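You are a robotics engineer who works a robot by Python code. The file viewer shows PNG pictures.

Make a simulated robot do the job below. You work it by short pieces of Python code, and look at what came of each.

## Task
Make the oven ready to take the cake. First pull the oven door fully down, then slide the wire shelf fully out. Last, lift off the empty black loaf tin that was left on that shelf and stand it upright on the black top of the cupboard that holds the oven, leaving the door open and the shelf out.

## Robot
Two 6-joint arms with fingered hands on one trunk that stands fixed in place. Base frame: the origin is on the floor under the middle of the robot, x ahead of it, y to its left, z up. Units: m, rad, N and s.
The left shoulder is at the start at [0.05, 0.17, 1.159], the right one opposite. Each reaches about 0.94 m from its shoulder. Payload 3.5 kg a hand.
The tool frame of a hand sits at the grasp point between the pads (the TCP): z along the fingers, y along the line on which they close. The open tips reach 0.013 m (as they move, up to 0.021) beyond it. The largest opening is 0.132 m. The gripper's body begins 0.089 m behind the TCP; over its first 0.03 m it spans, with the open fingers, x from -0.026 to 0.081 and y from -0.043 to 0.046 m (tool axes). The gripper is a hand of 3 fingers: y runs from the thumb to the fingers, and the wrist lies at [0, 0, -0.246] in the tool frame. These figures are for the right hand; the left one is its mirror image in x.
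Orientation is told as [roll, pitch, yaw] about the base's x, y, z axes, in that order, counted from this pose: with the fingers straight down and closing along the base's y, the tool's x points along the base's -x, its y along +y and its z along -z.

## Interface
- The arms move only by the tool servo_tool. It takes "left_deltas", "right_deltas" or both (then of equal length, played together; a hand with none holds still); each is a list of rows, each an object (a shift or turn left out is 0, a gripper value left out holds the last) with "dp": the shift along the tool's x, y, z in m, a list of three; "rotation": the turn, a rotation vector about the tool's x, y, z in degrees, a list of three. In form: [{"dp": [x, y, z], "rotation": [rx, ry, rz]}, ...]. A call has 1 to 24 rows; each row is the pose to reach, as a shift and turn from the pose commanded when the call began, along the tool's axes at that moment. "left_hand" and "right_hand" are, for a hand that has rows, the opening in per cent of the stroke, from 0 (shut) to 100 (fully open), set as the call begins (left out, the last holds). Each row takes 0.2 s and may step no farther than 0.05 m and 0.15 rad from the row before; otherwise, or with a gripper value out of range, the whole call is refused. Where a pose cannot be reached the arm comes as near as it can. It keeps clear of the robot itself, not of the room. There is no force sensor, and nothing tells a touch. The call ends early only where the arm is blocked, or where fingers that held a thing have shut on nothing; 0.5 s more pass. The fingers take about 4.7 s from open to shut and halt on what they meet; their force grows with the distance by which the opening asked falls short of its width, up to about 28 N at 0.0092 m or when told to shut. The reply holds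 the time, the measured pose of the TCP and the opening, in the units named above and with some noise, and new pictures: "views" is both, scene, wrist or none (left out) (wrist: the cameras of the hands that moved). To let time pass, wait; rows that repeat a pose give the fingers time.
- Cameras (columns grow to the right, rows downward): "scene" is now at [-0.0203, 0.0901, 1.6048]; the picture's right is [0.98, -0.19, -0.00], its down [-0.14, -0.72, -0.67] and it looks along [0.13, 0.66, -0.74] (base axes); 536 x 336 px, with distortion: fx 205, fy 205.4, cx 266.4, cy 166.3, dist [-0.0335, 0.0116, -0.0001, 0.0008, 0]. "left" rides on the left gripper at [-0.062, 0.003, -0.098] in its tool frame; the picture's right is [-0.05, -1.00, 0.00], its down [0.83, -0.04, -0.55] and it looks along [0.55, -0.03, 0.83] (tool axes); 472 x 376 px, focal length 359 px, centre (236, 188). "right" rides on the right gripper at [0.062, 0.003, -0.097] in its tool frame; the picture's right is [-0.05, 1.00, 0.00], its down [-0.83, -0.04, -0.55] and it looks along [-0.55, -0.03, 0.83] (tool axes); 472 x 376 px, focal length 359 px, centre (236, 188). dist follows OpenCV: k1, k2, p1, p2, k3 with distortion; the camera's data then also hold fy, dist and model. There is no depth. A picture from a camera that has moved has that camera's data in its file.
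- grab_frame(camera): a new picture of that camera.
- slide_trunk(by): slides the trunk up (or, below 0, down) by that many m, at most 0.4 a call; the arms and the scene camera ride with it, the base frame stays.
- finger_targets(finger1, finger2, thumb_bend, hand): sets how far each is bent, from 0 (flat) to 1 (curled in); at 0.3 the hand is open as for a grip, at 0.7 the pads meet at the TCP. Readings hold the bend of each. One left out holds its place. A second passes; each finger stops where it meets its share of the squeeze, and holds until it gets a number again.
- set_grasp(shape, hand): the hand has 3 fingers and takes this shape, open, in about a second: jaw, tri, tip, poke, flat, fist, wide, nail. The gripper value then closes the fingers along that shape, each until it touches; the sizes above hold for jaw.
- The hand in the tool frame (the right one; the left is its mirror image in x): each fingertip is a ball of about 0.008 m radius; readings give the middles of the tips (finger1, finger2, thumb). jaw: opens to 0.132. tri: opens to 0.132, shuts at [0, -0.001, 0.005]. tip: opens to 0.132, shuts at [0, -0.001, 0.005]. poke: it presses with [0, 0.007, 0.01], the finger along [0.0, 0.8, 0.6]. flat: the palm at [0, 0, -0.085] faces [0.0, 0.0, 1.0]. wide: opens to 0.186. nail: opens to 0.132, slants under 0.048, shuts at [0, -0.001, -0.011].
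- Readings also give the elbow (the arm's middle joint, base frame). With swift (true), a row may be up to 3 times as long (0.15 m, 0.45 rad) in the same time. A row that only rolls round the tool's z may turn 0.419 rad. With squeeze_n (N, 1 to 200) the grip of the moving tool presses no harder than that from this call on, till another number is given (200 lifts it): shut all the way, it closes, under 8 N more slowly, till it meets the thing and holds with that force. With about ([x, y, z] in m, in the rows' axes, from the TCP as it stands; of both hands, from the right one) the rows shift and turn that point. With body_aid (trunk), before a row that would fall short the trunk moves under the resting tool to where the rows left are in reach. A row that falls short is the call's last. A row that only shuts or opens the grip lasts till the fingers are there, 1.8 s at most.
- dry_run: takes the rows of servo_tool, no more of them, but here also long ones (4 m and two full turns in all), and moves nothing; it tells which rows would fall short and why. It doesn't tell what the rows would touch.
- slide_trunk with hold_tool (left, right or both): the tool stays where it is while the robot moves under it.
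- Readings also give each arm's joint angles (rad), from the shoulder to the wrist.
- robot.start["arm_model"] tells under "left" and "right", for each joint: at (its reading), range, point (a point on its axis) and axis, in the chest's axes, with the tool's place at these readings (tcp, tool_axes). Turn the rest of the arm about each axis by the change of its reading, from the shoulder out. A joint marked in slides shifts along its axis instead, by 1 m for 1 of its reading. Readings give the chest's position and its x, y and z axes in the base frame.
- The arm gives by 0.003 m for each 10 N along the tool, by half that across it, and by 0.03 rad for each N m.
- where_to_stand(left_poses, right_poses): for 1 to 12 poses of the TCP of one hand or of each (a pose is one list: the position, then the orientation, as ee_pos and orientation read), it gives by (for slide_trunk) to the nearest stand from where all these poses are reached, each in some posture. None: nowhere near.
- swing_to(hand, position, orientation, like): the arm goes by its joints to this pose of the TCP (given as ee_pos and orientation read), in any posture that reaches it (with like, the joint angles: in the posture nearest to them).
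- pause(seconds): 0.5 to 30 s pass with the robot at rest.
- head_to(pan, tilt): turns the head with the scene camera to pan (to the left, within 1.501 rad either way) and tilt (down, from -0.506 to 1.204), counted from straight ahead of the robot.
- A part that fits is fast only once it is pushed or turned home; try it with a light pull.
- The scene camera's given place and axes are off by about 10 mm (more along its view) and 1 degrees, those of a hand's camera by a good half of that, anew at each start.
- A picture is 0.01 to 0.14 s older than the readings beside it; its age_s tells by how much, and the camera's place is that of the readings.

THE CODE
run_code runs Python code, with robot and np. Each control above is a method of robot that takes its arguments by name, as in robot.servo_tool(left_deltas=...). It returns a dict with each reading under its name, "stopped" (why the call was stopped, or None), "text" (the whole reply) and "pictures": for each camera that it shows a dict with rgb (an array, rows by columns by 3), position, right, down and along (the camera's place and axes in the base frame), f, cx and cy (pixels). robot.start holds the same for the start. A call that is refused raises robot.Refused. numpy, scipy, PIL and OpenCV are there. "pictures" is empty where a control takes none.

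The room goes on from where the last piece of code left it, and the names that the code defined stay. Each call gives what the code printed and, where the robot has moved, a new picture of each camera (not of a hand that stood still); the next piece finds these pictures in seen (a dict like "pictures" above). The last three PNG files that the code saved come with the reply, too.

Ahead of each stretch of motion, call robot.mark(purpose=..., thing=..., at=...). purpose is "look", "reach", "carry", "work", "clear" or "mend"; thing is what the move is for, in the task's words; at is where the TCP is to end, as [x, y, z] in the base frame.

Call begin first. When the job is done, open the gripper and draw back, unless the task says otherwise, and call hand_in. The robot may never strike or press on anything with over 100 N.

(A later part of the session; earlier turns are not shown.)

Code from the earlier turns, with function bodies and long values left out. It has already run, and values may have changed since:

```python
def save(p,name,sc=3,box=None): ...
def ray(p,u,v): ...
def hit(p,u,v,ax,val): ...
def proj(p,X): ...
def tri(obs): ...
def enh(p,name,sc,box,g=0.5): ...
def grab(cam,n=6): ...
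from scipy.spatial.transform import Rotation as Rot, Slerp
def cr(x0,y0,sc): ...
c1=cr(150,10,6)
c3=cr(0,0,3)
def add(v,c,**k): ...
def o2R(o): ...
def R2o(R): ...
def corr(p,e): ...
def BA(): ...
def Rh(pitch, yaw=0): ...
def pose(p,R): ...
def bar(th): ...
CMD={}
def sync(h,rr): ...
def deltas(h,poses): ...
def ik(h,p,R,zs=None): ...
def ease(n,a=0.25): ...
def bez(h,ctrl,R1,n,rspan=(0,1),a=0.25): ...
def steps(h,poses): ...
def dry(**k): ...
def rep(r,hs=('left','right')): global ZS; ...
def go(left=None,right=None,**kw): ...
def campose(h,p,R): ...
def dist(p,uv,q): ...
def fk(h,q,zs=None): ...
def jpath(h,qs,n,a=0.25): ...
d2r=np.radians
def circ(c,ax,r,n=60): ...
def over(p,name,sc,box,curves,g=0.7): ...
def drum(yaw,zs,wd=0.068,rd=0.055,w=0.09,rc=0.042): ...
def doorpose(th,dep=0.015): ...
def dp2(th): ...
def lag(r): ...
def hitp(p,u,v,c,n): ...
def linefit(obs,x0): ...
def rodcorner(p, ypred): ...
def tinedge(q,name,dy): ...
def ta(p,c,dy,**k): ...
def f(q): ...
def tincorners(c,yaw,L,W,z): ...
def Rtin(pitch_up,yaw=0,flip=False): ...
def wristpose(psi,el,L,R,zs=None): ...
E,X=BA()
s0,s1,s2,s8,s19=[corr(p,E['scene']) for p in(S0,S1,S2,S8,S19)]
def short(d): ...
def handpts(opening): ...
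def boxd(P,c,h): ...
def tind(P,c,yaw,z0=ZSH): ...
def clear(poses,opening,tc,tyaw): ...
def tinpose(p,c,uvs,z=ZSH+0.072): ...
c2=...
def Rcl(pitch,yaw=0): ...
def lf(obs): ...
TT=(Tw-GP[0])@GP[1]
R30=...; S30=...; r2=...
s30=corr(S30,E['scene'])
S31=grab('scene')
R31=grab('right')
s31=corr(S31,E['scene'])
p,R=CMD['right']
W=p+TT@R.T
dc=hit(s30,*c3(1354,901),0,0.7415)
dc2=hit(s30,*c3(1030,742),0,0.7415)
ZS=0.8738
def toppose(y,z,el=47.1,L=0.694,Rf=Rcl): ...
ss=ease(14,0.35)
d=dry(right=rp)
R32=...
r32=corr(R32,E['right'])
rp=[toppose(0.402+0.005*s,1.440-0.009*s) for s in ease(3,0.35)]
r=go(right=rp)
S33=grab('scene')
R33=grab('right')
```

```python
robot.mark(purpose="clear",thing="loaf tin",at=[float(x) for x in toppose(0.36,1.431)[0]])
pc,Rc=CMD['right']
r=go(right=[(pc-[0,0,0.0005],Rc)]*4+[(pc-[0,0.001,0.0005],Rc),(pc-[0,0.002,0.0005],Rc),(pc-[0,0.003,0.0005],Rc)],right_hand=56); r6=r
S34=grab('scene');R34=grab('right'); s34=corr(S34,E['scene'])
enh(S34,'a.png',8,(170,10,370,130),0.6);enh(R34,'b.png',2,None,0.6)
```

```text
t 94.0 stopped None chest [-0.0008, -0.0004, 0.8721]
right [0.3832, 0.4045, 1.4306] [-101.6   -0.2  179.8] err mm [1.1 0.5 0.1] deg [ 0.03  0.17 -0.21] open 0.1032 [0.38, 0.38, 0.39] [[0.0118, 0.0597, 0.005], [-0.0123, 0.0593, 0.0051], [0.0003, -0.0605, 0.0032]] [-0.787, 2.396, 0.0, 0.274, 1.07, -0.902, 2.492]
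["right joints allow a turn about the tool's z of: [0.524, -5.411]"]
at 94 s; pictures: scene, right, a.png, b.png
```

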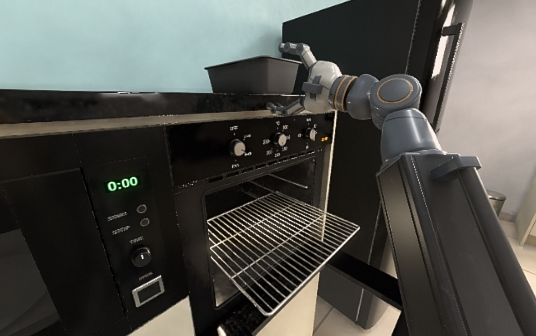

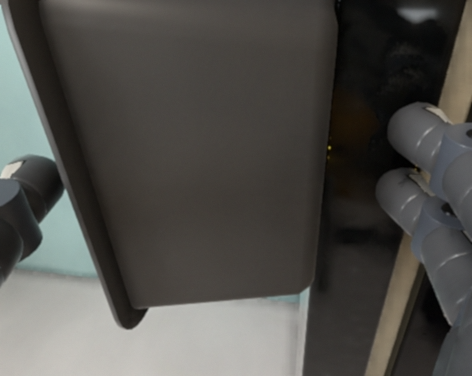

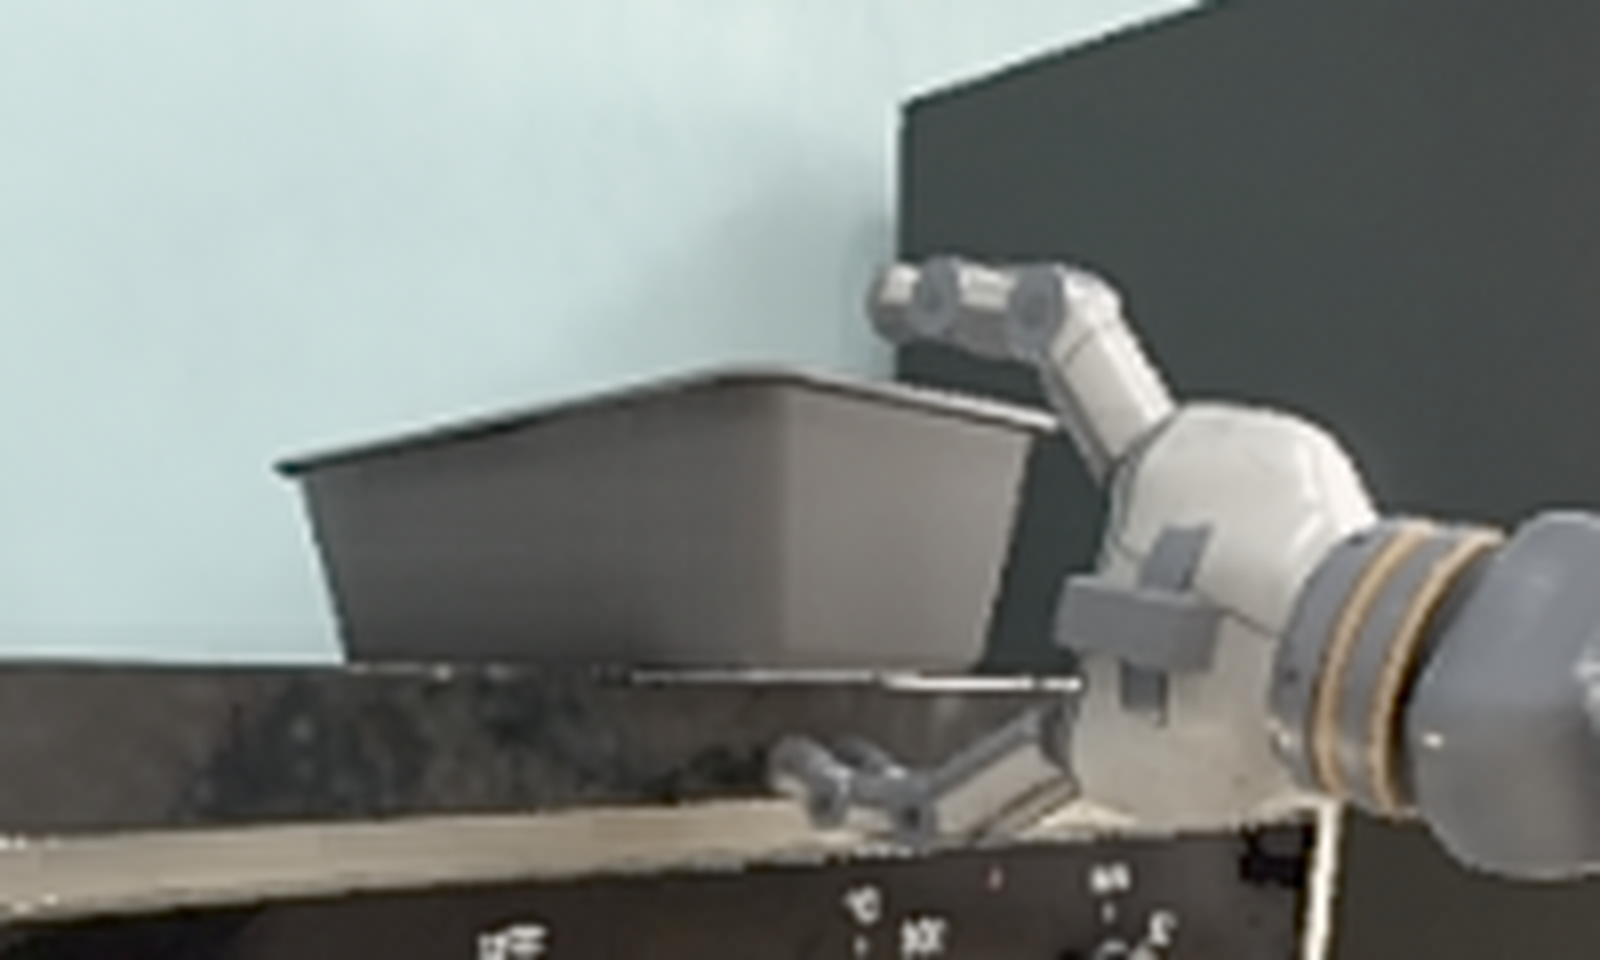

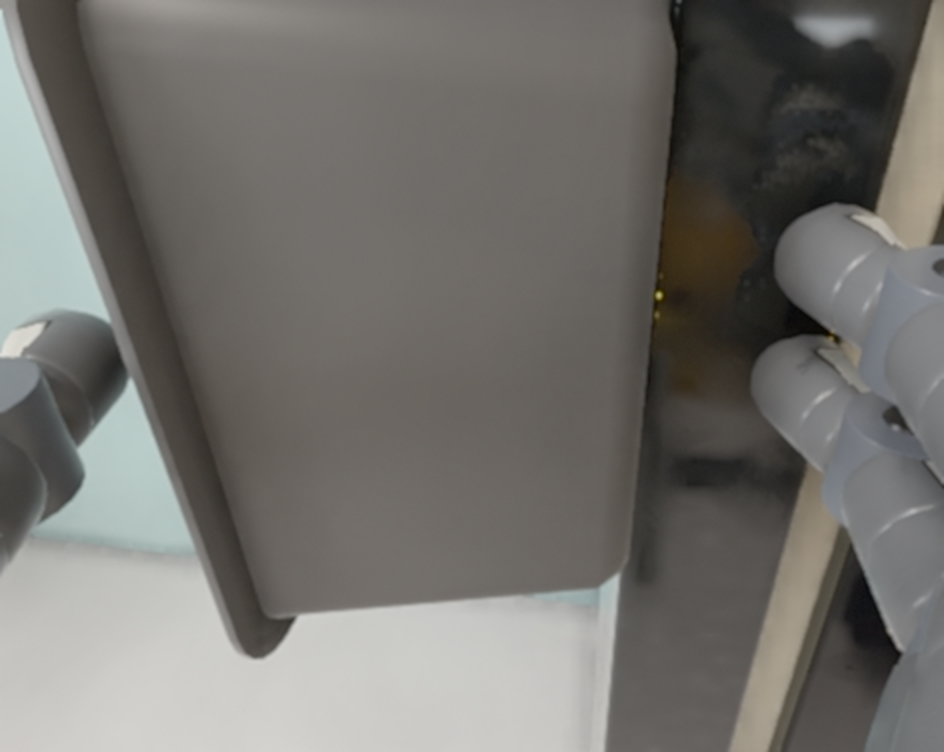

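```python
c34=cr(170,10,8)
print([hit(s34,*c34(*uv),1,0.399) for uv in[(785,560),(1005,560)]])
tipT=np.array([0,-0.024,0.005]); XT=0.384
def pushpose(yt,hd):
    R=Rtin(16,hd-90); return np.array([XT,yt,1.441])-R@tipT,R
def need(yt):
    for hd in np.arange(80,55,-0.25):
        if ik('right',*pushpose(yt,hd))[0]<=0.692: return hd
for yt in(0.36,0.39,0.42,0.44,0.455,0.465,0.468): print(yt,need(yt),need(yt) and ik('right',*pushpose(yt,need(yt))))
YE=0.464; hE=need(YE)
pS,RS=pushpose(0.352,80)
RS90=RS@Rot.from_euler('z',90,degrees=True).as_matrix()
pc,Rc=CMD['right']
rp1=bez('right',[pc-[0,0.04,0],pS],RS90,5,rspan=(0.2,1),a=0.35)
rp2=[(pS,RS@Rot.from_euler('z',90*(1-s),degrees=True).as_matrix()) for s in ease(8,0.35)]
rp2+=[pushpose(0.352+(YE-0.352)*s,80+(hE-80)*s) for s in ease(13,0.3)]
def clear2(poses,op,tc):
    S=handpts(op); out=[]
    for p,R in poses:
        P=p+S[:,:3]@R.T
        out.append([*p,(tind(P,tc,np.pi/2,1.398)-S[:,3]).min(),(boxd(P,[0.2,0.735,1.379],[0.575,0.3,0.019])-S[:,3]).min(),*ik('right',p,R)])
    return np.array(out)
print(clear2(rp1,0.103,[XT,0.507]));print(clear2(rp2[:8],0.09,[XT,0.507]));print(clear2(rp2[8:],0.032,[XT,0.507]))
d=dry(right=rp1+rp2[1:8:2]+rp2[8:])
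```

```text
[array([0.3459, 0.399 , 1.4236]), array([0.4384, 0.399 , 1.4293])]
0.36 80.0 [ 0.657 42.391 49.396 45.18 ]
0.39 80.0 [ 0.671 45.224 48.049 42.876]
0.42 80.0 [ 0.685 47.801 46.695 40.668]
0.44 78.0 [ 0.692 50.212 46.083 37.963]
0.455 72.25 [ 0.692 53.857 46.076 33.768]
0.465 66.25 [ 0.692 57.389 46.084 30.981]
0.468 63.75 [ 0.692 58.81  46.069 30.352]
[[ 0.3822  0.3979  1.4306  0.0106  0.0122  0.689  44.545  47.458  52.202 ]
 [ 0.3846  0.3804  1.4314  0.0147  0.0286  0.677  43.496  48.276  51.495 ]
 [ 0.3921  0.3608  1.4342  0.0196  0.0457  0.662  42.645  49.166  48.864 ]
 [ 0.4025  0.347   1.438   0.0265  0.0576  0.655  41.845  49.651  46.612 ]
 [ 0.4068  0.3431  1.4396  0.0288  0.0609  0.653  41.589  49.753  45.81  ]]
[[ 0.4068  0.3431  1.4396  0.029   0.063   0.653  41.589  49.753  45.81  ]
 [ 0.4068  0.3431  1.4396  0.0305  0.0644  0.653  41.589  49.753  45.81  ]
 [ 0.4068  0.3431  1.4396  0.0332  0.0674  0.653  41.589  49.753  45.81  ]
 [ 0.4068  0.3431  1.4396  0.0305  0.0717  0.653  41.589  49.753  45.81  ]
 [ 0.4068  0.3431  1.4396  0.0248  0.0773  0.653  41.589  49.753  45.81  ]
 [ 0.4068  0.3431  1.4396  0.024   0.0839  0.653  41.589  49.753  45.81  ]
 [ 0.4068  0.3431  1.4396  0.0267  0.0831  0.653  41.589  49.753  45.81  ]
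 [ 0.4068  0.3431  1.4396  0.028   0.081   0.653  41.589  49.753  45.81  ]]
[[ 0.4068  0.3446  1.4396  0.0305  0.0841  0.654  41.827  49.718  45.565 ]
 [ 0.4067  0.3491  1.4396  0.0272  0.0799  0.655  42.533  49.612  44.836 ]
 [ 0.4065  0.3567  1.4396  0.0204  0.0731  0.657  43.701  49.423  43.636 ]
 [ 0.4063  0.3672  1.4396  0.0094  0.064   0.659  45.315  49.137  41.992 ]
 [ 0.4061  0.379   1.4396 -0.003   0.0545  0.663  47.086  48.788  40.212 ]
 [ 0.4058  0.3907  1.4396 -0.0153  0.0453  0.667  48.824  48.408  38.497 ]
 [ 0.4055  0.4025  1.4396 -0.0276  0.0368  0.671  50.523  47.999  36.857 ]
 [ 0.4052  0.4143  1.4396 -0.037   0.0297  0.676  52.182  47.562  35.304 ]
 [ 0.4049  0.4261  1.4396 -0.041   0.0249  0.681  53.797  47.1    33.848 ]
 [ 0.4046  0.4366  1.4396 -0.0422  0.0222  0.686  55.205  46.667  32.64  ]
 [ 0.4044  0.4442  1.4396 -0.042   0.0202  0.689  56.188  46.346  31.835 ]
 [ 0.4043  0.4487  1.4396 -0.0419  0.019   0.692  56.768  46.15   31.379 ]
 [ 0.4042  0.4502  1.4396 -0.0419  0.0186  0.692  56.959  46.085  31.232 ]]
right steps (np.float64(0.0211), 0.5698) ik [ 0.692 56.959 46.085 31.232]
right hand would fall short: row 3, 4, 5, 6, 7, 8, 9, 10, 11, 12, 13, 14, 15 (row 3: joint 2 at its end (1 is at the shoulder); short by 0.021 m and 0.07 rad; another posture of the arm reaches the last pose; with body_aid the robot looks for a place from which the rows are in reach)
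right fingertips at the last pose, as now bent (base frame): [[0.461, 0.428, 1.453], [0.464, 0.434, 1.43], [0.351, 0.478, 1.441]]
at 94 s; pictures: scene
```

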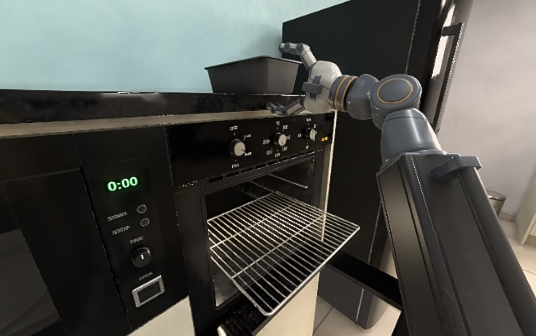

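```python
XT=0.385
def pushpose(yt,hd,pt):
    R=Rtin(pt,hd-90); return np.array([XT,yt,1.439])-R@tipT,R
YE=0.476
hE=[hd for hd in np.arange(80,55,-0.25) if ik('right',*pushpose(YE,hd,22))[0]<=0.692][0]
pS,RS=pushpose(0.350,79,25)
RS90=RS@Rot.from_euler('z',90,degrees=True).as_matrix()
rp1=bez('right',[pc-[0,0.04,-0.003],pS],RS90,5,a=0.35)
rp2=[(pS,RS@Rot.from_euler('z',90*(1-s),degrees=True).as_matrix()) for s in ease(8,0.35)]
rp2+=[pushpose(0.350+(YE-0.350)*s,79+(hE-79)*s,25-3*s) for s in ease(14,0.3)]
A=clear2(rp1,0.103,[XT,0.507]);Bq=clear2(rp2[:8],0.09,[XT,0.507]);Cq=clear2(rp2[8:],0.032,[XT,0.507]);print(A,Bq[::3],Cq,sep='\n')
d=dry(right=rp1+rp2[1:8:2]+rp2[8:])
if 'every row' in d['text'] and A[:,3:5].min()>0.005 and Cq[:,4].min()>0.006 and max(A[:,7].max(),Cq[:,7].max())<47.4:
    robot.mark(purpose="reach",thing="loaf tin",at=[float(x) for x in pS])
    r=go(right=rp1)
    if not r['stopped']:
        robot.mark(purpose="work",thing="loaf tin",at=[float(x) for x in rp2[-1][0]])
        r=go(right=rp2,right_hand=17); r7=r
    S35=grab('scene');R35=grab('right'); s35=corr(S35,E['scene'])
    enh(S35,'a.png',8,(150,10,350,130),0.6);enh(R35,'b.png',2,None,0.6)
```

```text
[[ 0.3822  0.3978  1.431   0.0109  0.0109  0.685  44.971  47.333  50.394 ]
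 [ 0.3847  0.3799  1.4325  0.0132  0.025   0.664  44.527  47.594  46.399 ]
 [ 0.3925  0.3598  1.4345  0.0142  0.0405  0.645  43.776  47.564  41.616 ]
 [ 0.4033  0.3453  1.4363  0.0203  0.0515  0.633  43.06   47.16   37.502 ]
 [ 0.4077  0.341   1.4369  0.0225  0.0546  0.629  42.828  46.939  36.069 ]]
[[ 0.4077  0.341   1.4369  0.0235  0.0576  0.629  42.828  46.939  36.069 ]
 [ 0.4077  0.341   1.4369  0.0366  0.0681  0.629  42.828  46.939  36.069 ]
 [ 0.4077  0.341   1.4369  0.0296  0.0837  0.629  42.828  46.939  36.069 ]]
[[ 0.4077  0.3425  1.4369  0.0334  0.0847  0.63   43.004  46.896  35.919 ]
 [ 0.4076  0.347   1.4369  0.0301  0.0806  0.632  43.527  46.766  35.474 ]
 [ 0.4076  0.3545  1.4369  0.0231  0.0738  0.635  44.388  46.547  34.739 ]
 [ 0.4075  0.365   1.4369  0.0123  0.0644  0.64   45.568  46.233  33.727 ]
 [ 0.4074  0.3775  1.437  -0.0005  0.0535  0.646  46.939  45.848  32.546 ]
 [ 0.4073  0.3901  1.437  -0.0133  0.0431  0.652  48.276  45.451  31.39  ]
 [ 0.4071  0.4027  1.437  -0.0262  0.0338  0.658  49.574  45.045  30.268 ]
 [ 0.407   0.4153  1.437  -0.039   0.0264  0.665  50.831  44.632  29.182 ]
 [ 0.4069  0.4279  1.4371 -0.0436  0.0214  0.672  52.05   44.212  28.135 ]
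 [ 0.4068  0.4404  1.4371 -0.0443  0.0169  0.678  53.225  43.788  27.136 ]
 [ 0.4066  0.4509  1.4371 -0.0442  0.0131  0.684  54.179  43.431  26.334 ]
 [ 0.4066  0.4584  1.4371 -0.0442  0.0105  0.689  54.845  43.174  25.782 ]
 [ 0.4065  0.4629  1.4371 -0.0442  0.0082  0.691  55.238  43.019  25.46  ]
 [ 0.4065  0.4644  1.4371 -0.0442  0.0075  0.692  55.367  42.968  25.355 ]]
right steps (np.float64(0.0216), 0.5698) ik [ 0.692 55.367 42.968 25.355]
every row is in reach
right fingertips at the last pose, as now bent (base frame): [[0.465, 0.446, 1.451], [0.468, 0.455, 1.428], [0.351, 0.486, 1.439]]
at 94 s; pictures: scene
```

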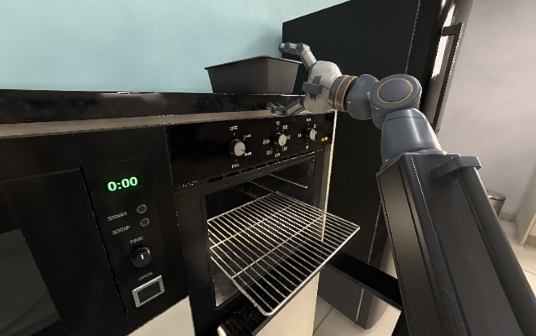

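```python
rp1=bez('right',[pc-[0,0.04,-0.002],pS],RS90,5,rspan=(0,0.85),a=0.35)
rp2=rp2[:8]+[(p+[0,0,0.003*min(1,(i+1)/4)],R) for i,(p,R) in enumerate(rp2[8:])]
A=clear2(rp1,0.103,[XT,0.507]);Cq=clear2(rp2[8:],0.032,[XT,0.507]);print(A,Cq[-1],steps('right',rp1))
d=dry(right=rp1+rp2[1:8:2]+rp2[8:])
if 'every row' in d['text'] and A[:,3:5].min()>0.005 and Cq[:,4].min()>0.006 and max(A[:,7].max(),Cq[:,7].max())<47.5:
    robot.mark(purpose="reach",thing="loaf tin",at=[float(x) for x in pS])
    r=go(right=rp1)
    if not r['stopped']:
        robot.mark(purpose="work",thing="loaf tin",at=[float(x) for x in rp2[-1][0]])
        r=go(right=rp2,right_hand=17); r7=r
    S35=grab('scene');R35=grab('right'); s35=corr(S35,E['scene'])
    enh(S35,'a.png',8,(150,10,350,130),0.6);enh(R35,'b.png',2,None,0.6)
```

```text
[[ 0.3822  0.3978  1.4308  0.0108  0.0107  0.684  45.05   47.296  50.066 ]
 [ 0.3848  0.3798  1.4321  0.0133  0.0241  0.661  44.87   47.439  45.084 ]
 [ 0.3926  0.3597  1.434   0.0131  0.039   0.639  44.501  47.248  39.079 ]
 [ 0.4033  0.3452  1.4361  0.0191  0.0503  0.629  43.645  46.909  35.551 ]
 [ 0.4077  0.341   1.4369  0.0225  0.0546  0.629  42.828  46.939  36.069 ]] [ 0.4065  0.4644  1.4401 -0.0431  0.0102  0.694  55.367  43.149  25.494 ] (np.float64(0.0216), 0.1094)
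right steps (np.float64(0.0216), 0.5698) ik [ 0.694 55.367 43.149 25.494]
every row is in reach
right fingertips at the last pose, as now bent (base frame): [[0.465, 0.446, 1.454], [0.468, 0.455, 1.431], [0.351, 0.486, 1.442]]
t 95.6 stopped None chest [-0.0008, -0.0004, 0.8721]
right [0.4086, 0.341, 1.4374] [-114.9    0.1  169.1] err mm [0.9 0.  0.5] deg [-0.07 -0.04  0.08] open 0.1032 [0.38, 0.38, 0.39] [[0.0118, 0.0597, 0.005], [-0.0123, 0.0593, 0.0051], [0.0003, -0.0605, 0.0032]] [-0.744, 2.391, 0.0, 0.211, 1.14, -0.635, 2.388]
["right joints allow a turn about the tool's z of: [0.524, -5.411]"]
t 100.4 stopped None chest [-0.0008, -0.0004, 0.8721]
right [0.4081, 0.464, 1.4408] [-179.5   68.1   72.9] err mm [ 1.6 -0.4  0.7] deg [-0.06  0.23 -0.13] open 0.0309 [0.61, 0.61, 0.6] [[0.0124, 0.0232, 0.0052], [-0.0121, 0.0235, 0.0048], [-0.0005, -0.0252, 0.0038]] [-0.963, 2.327, 0.0, 0.276, 0.684, -0.449, 1.056]
["right joints allow a turn about the tool's z of: [1.92, -4.014]"]
at 100 s; pictures: scene, right, a.png, b.png
```

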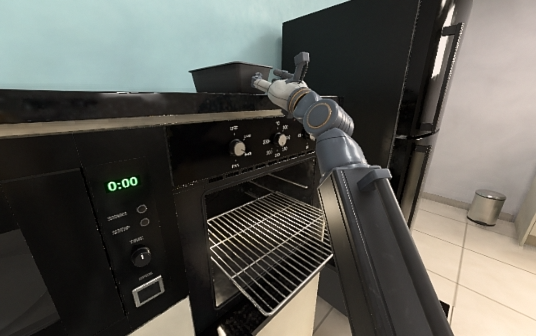

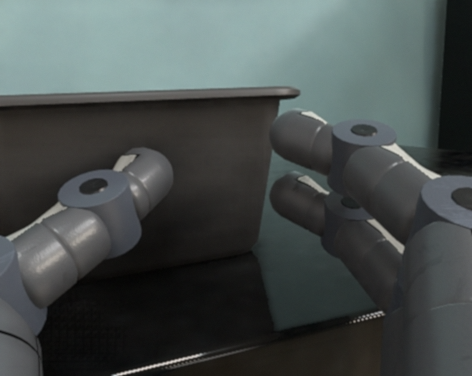

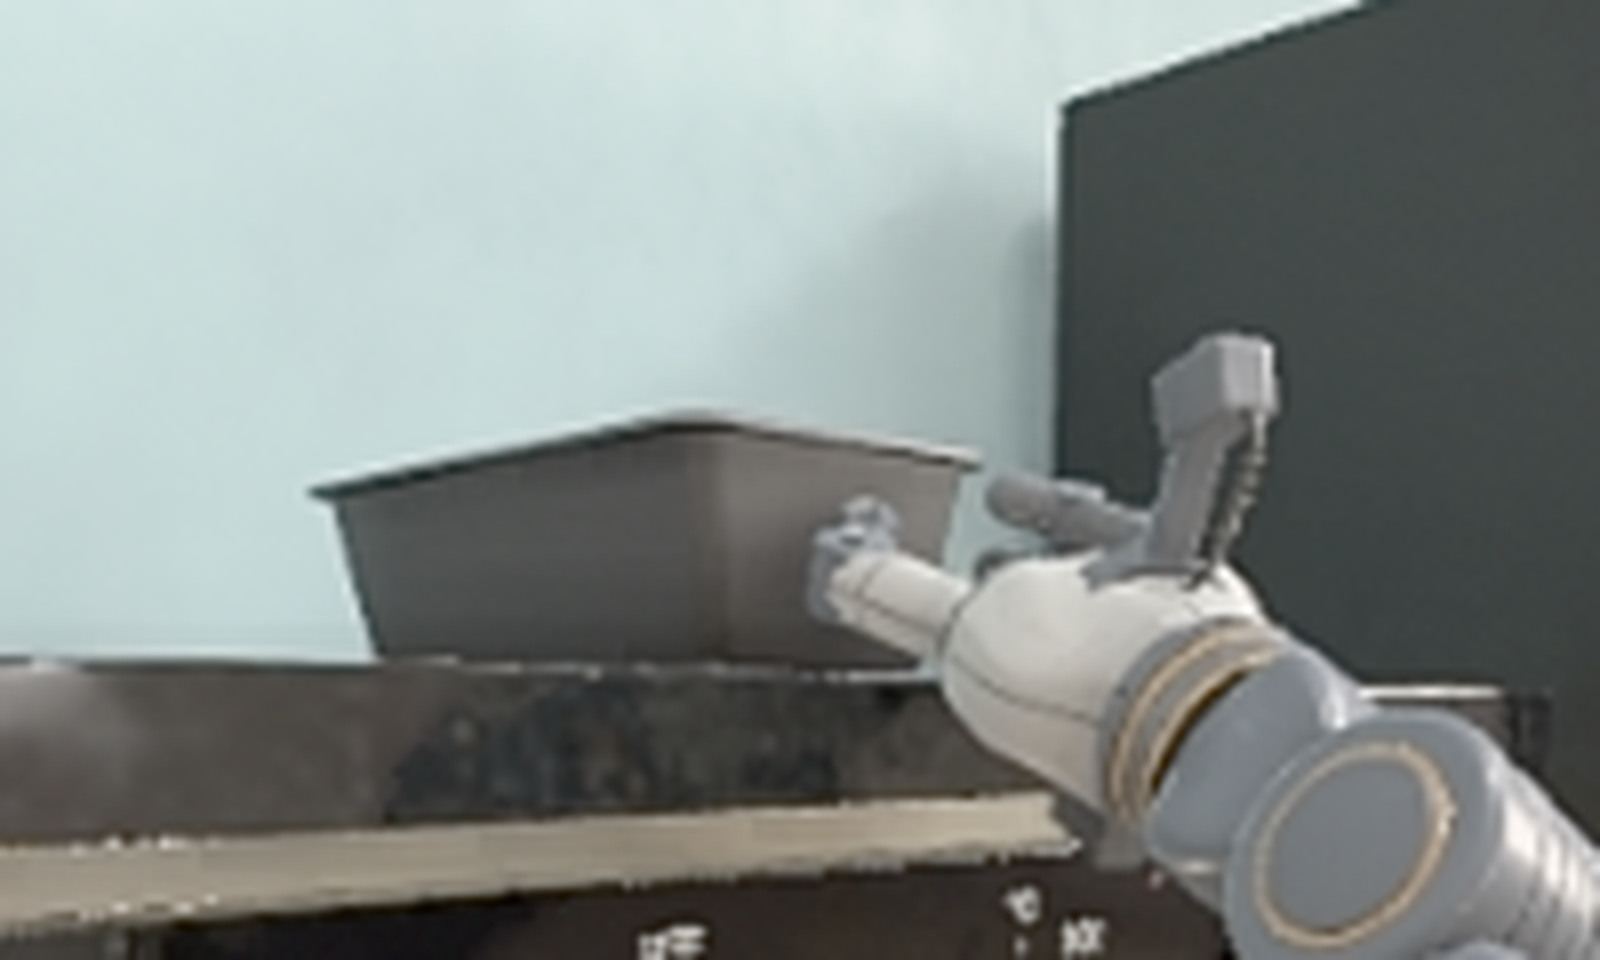

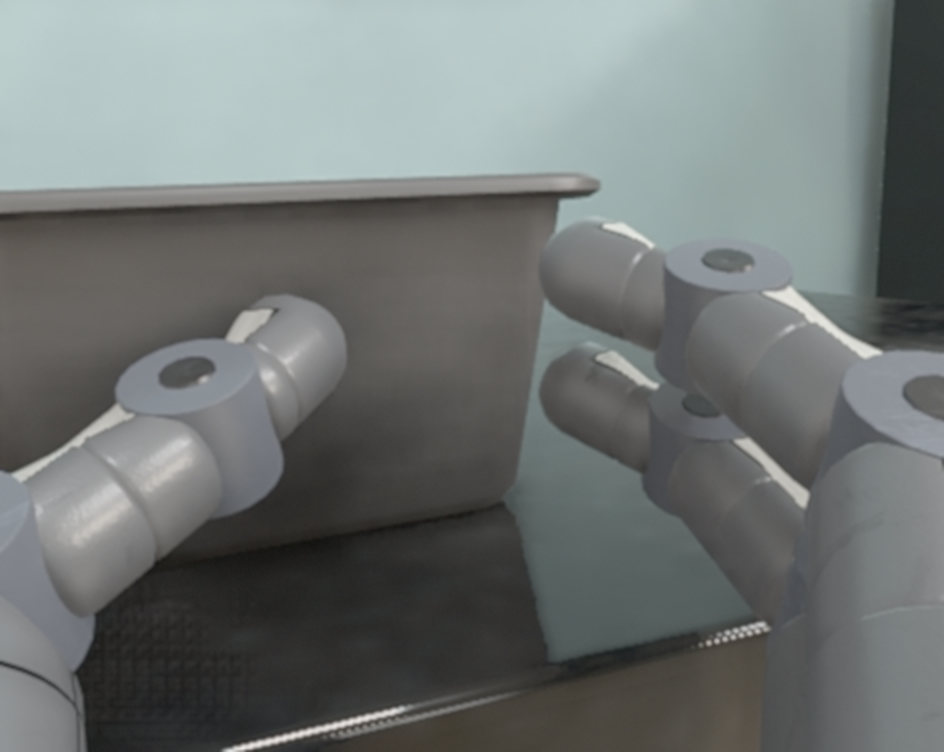

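```python
r35=corr(R35,E['right']); print('base edge',[hit(r35,*c2(*uv),2,1.399) for uv in[(190,560),(490,503)]])
pc,Rc=CMD['right']
pE,RE=wristpose(15,44,0.65,Rc)
rp=bez('right',[pc+[0.02,-0.12,0.0],pE],RE,11,a=0.3)
A=clear2(rp,0.06,[XT,0.596]);print(A[:,3:]); d=dry(right=rp)
if 'every row' in d['text']:
    robot.mark(purpose="clear",thing="loaf tin",at=[float(x) for x in pE])
    r=go(right=rp,right_hand=100); r8=r
    S36=grab('scene');R36=grab('right'); s36=corr(S36,E['scene'])
    print('rod',rodcorner(S36,0.27))
    over(s36,'a.png',3,None,[[dc2,dc,dc-[0.1,0,0]]],0.6);enh(R36,'b.png',2,None,0.6)
```

```text
base edge [array([0.361 , 0.4991, 1.399 ]), array([0.426 , 0.5022, 1.399 ])]
[[ 0.002   0.0133  0.691  54.822  43.419  25.956 ]
 [ 0.0217  0.02    0.681  53.054  44.172  27.362 ]
 [ 0.0479  0.0357  0.667  49.706  45.235  29.785 ]
 [ 0.0861  0.0594  0.653  44.74   46.233  33.063 ]
 [ 0.1248  0.0925  0.643  39.221  46.776  36.503 ]
 [ 0.1632  0.1276  0.638  33.449  46.84   40.023 ]
 [ 0.2029  0.1627  0.637  27.654  46.444  43.577 ]
 [ 0.2429  0.197   0.64   22.111  45.646  47.069 ]
 [ 0.2741  0.2229  0.645  18.066  44.799  49.712 ]
 [ 0.2929  0.2384  0.649  15.75   44.208  51.274 ]
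 [ 0.2991  0.2435  0.65   15.     44.     51.787 ]]
right steps (np.float64(0.0445), 0.0) ik [ 0.65  15.    44.    51.787]
every row is in reach
right fingertips at the last pose, as now bent (base frame): [[0.593, 0.161, 1.43], [0.596, 0.17, 1.408], [0.548, 0.179, 1.419]]
t 103.4 stopped None chest [-0.0007, -0.0006, 0.8721]
right [0.5705, 0.1682, 1.4159] [-179.3   68.    72.9] err mm [ 0.3 -0.3 -0.9] deg [ 0.06  0.24 -0.18] open 0.186 [0.01, 0.01, 0.0] [[0.0121, 0.1031, -0.0137], [-0.012, 0.1026, -0.0132], [-0.0003, -0.1017, -0.016]] [-0.262, 2.34, 0.0, 0.23, 1.468, -0.902, 0.696]
["right joints allow a turn about the tool's z of: [2.269, -3.665]"]
rod 0.27
at 103 s; pictures: scene, right, a.png, b.png
```

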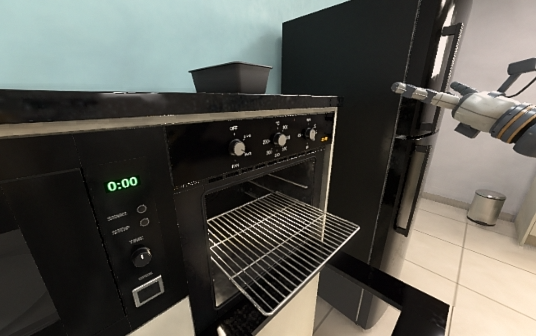

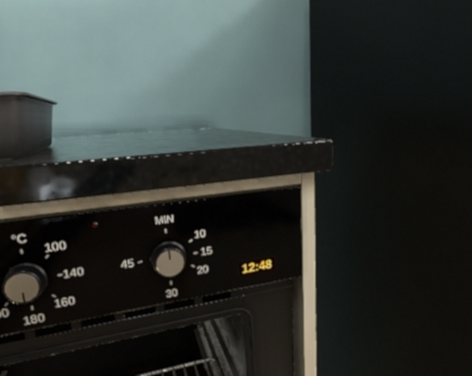

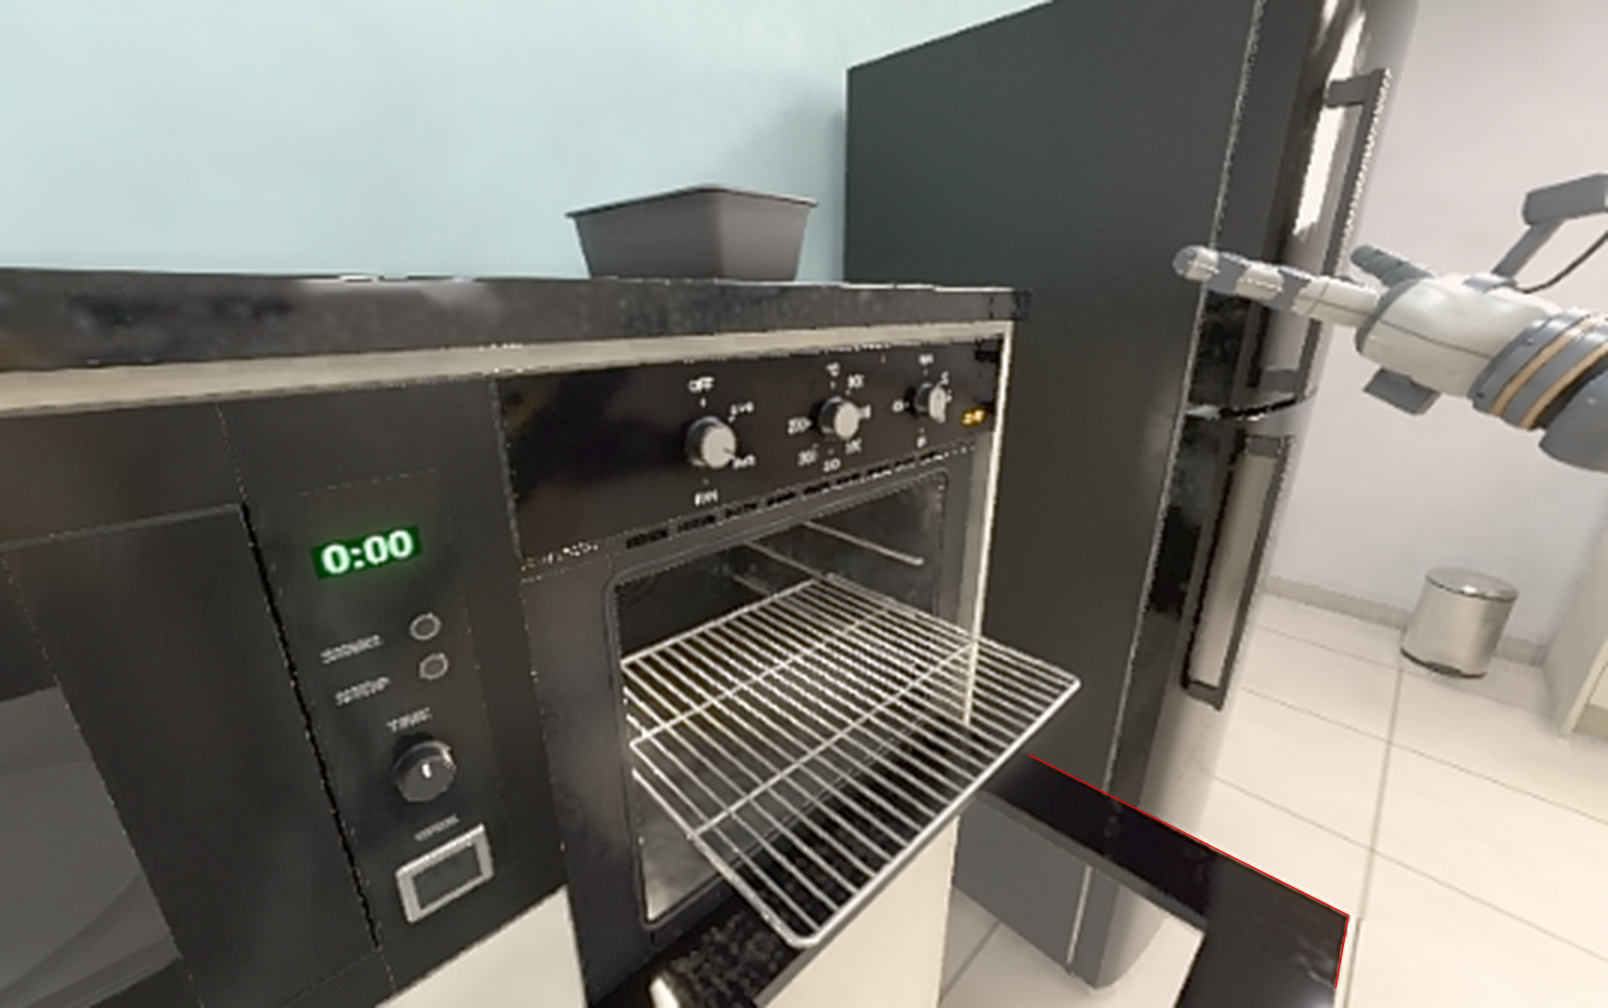

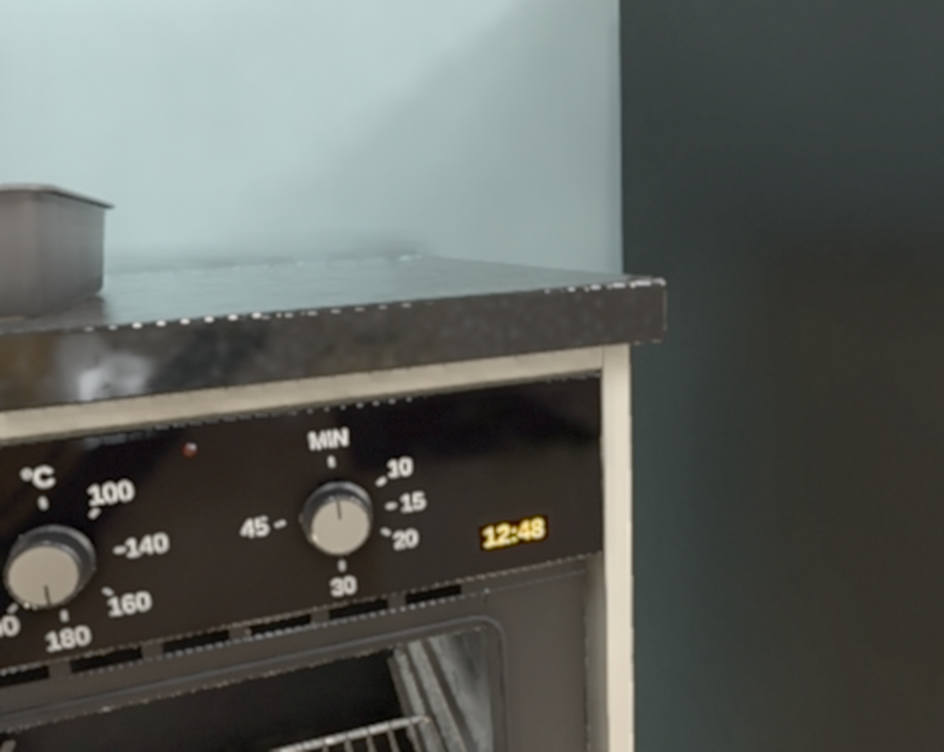

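Request:
hand_in()

```text
Handed in.
```

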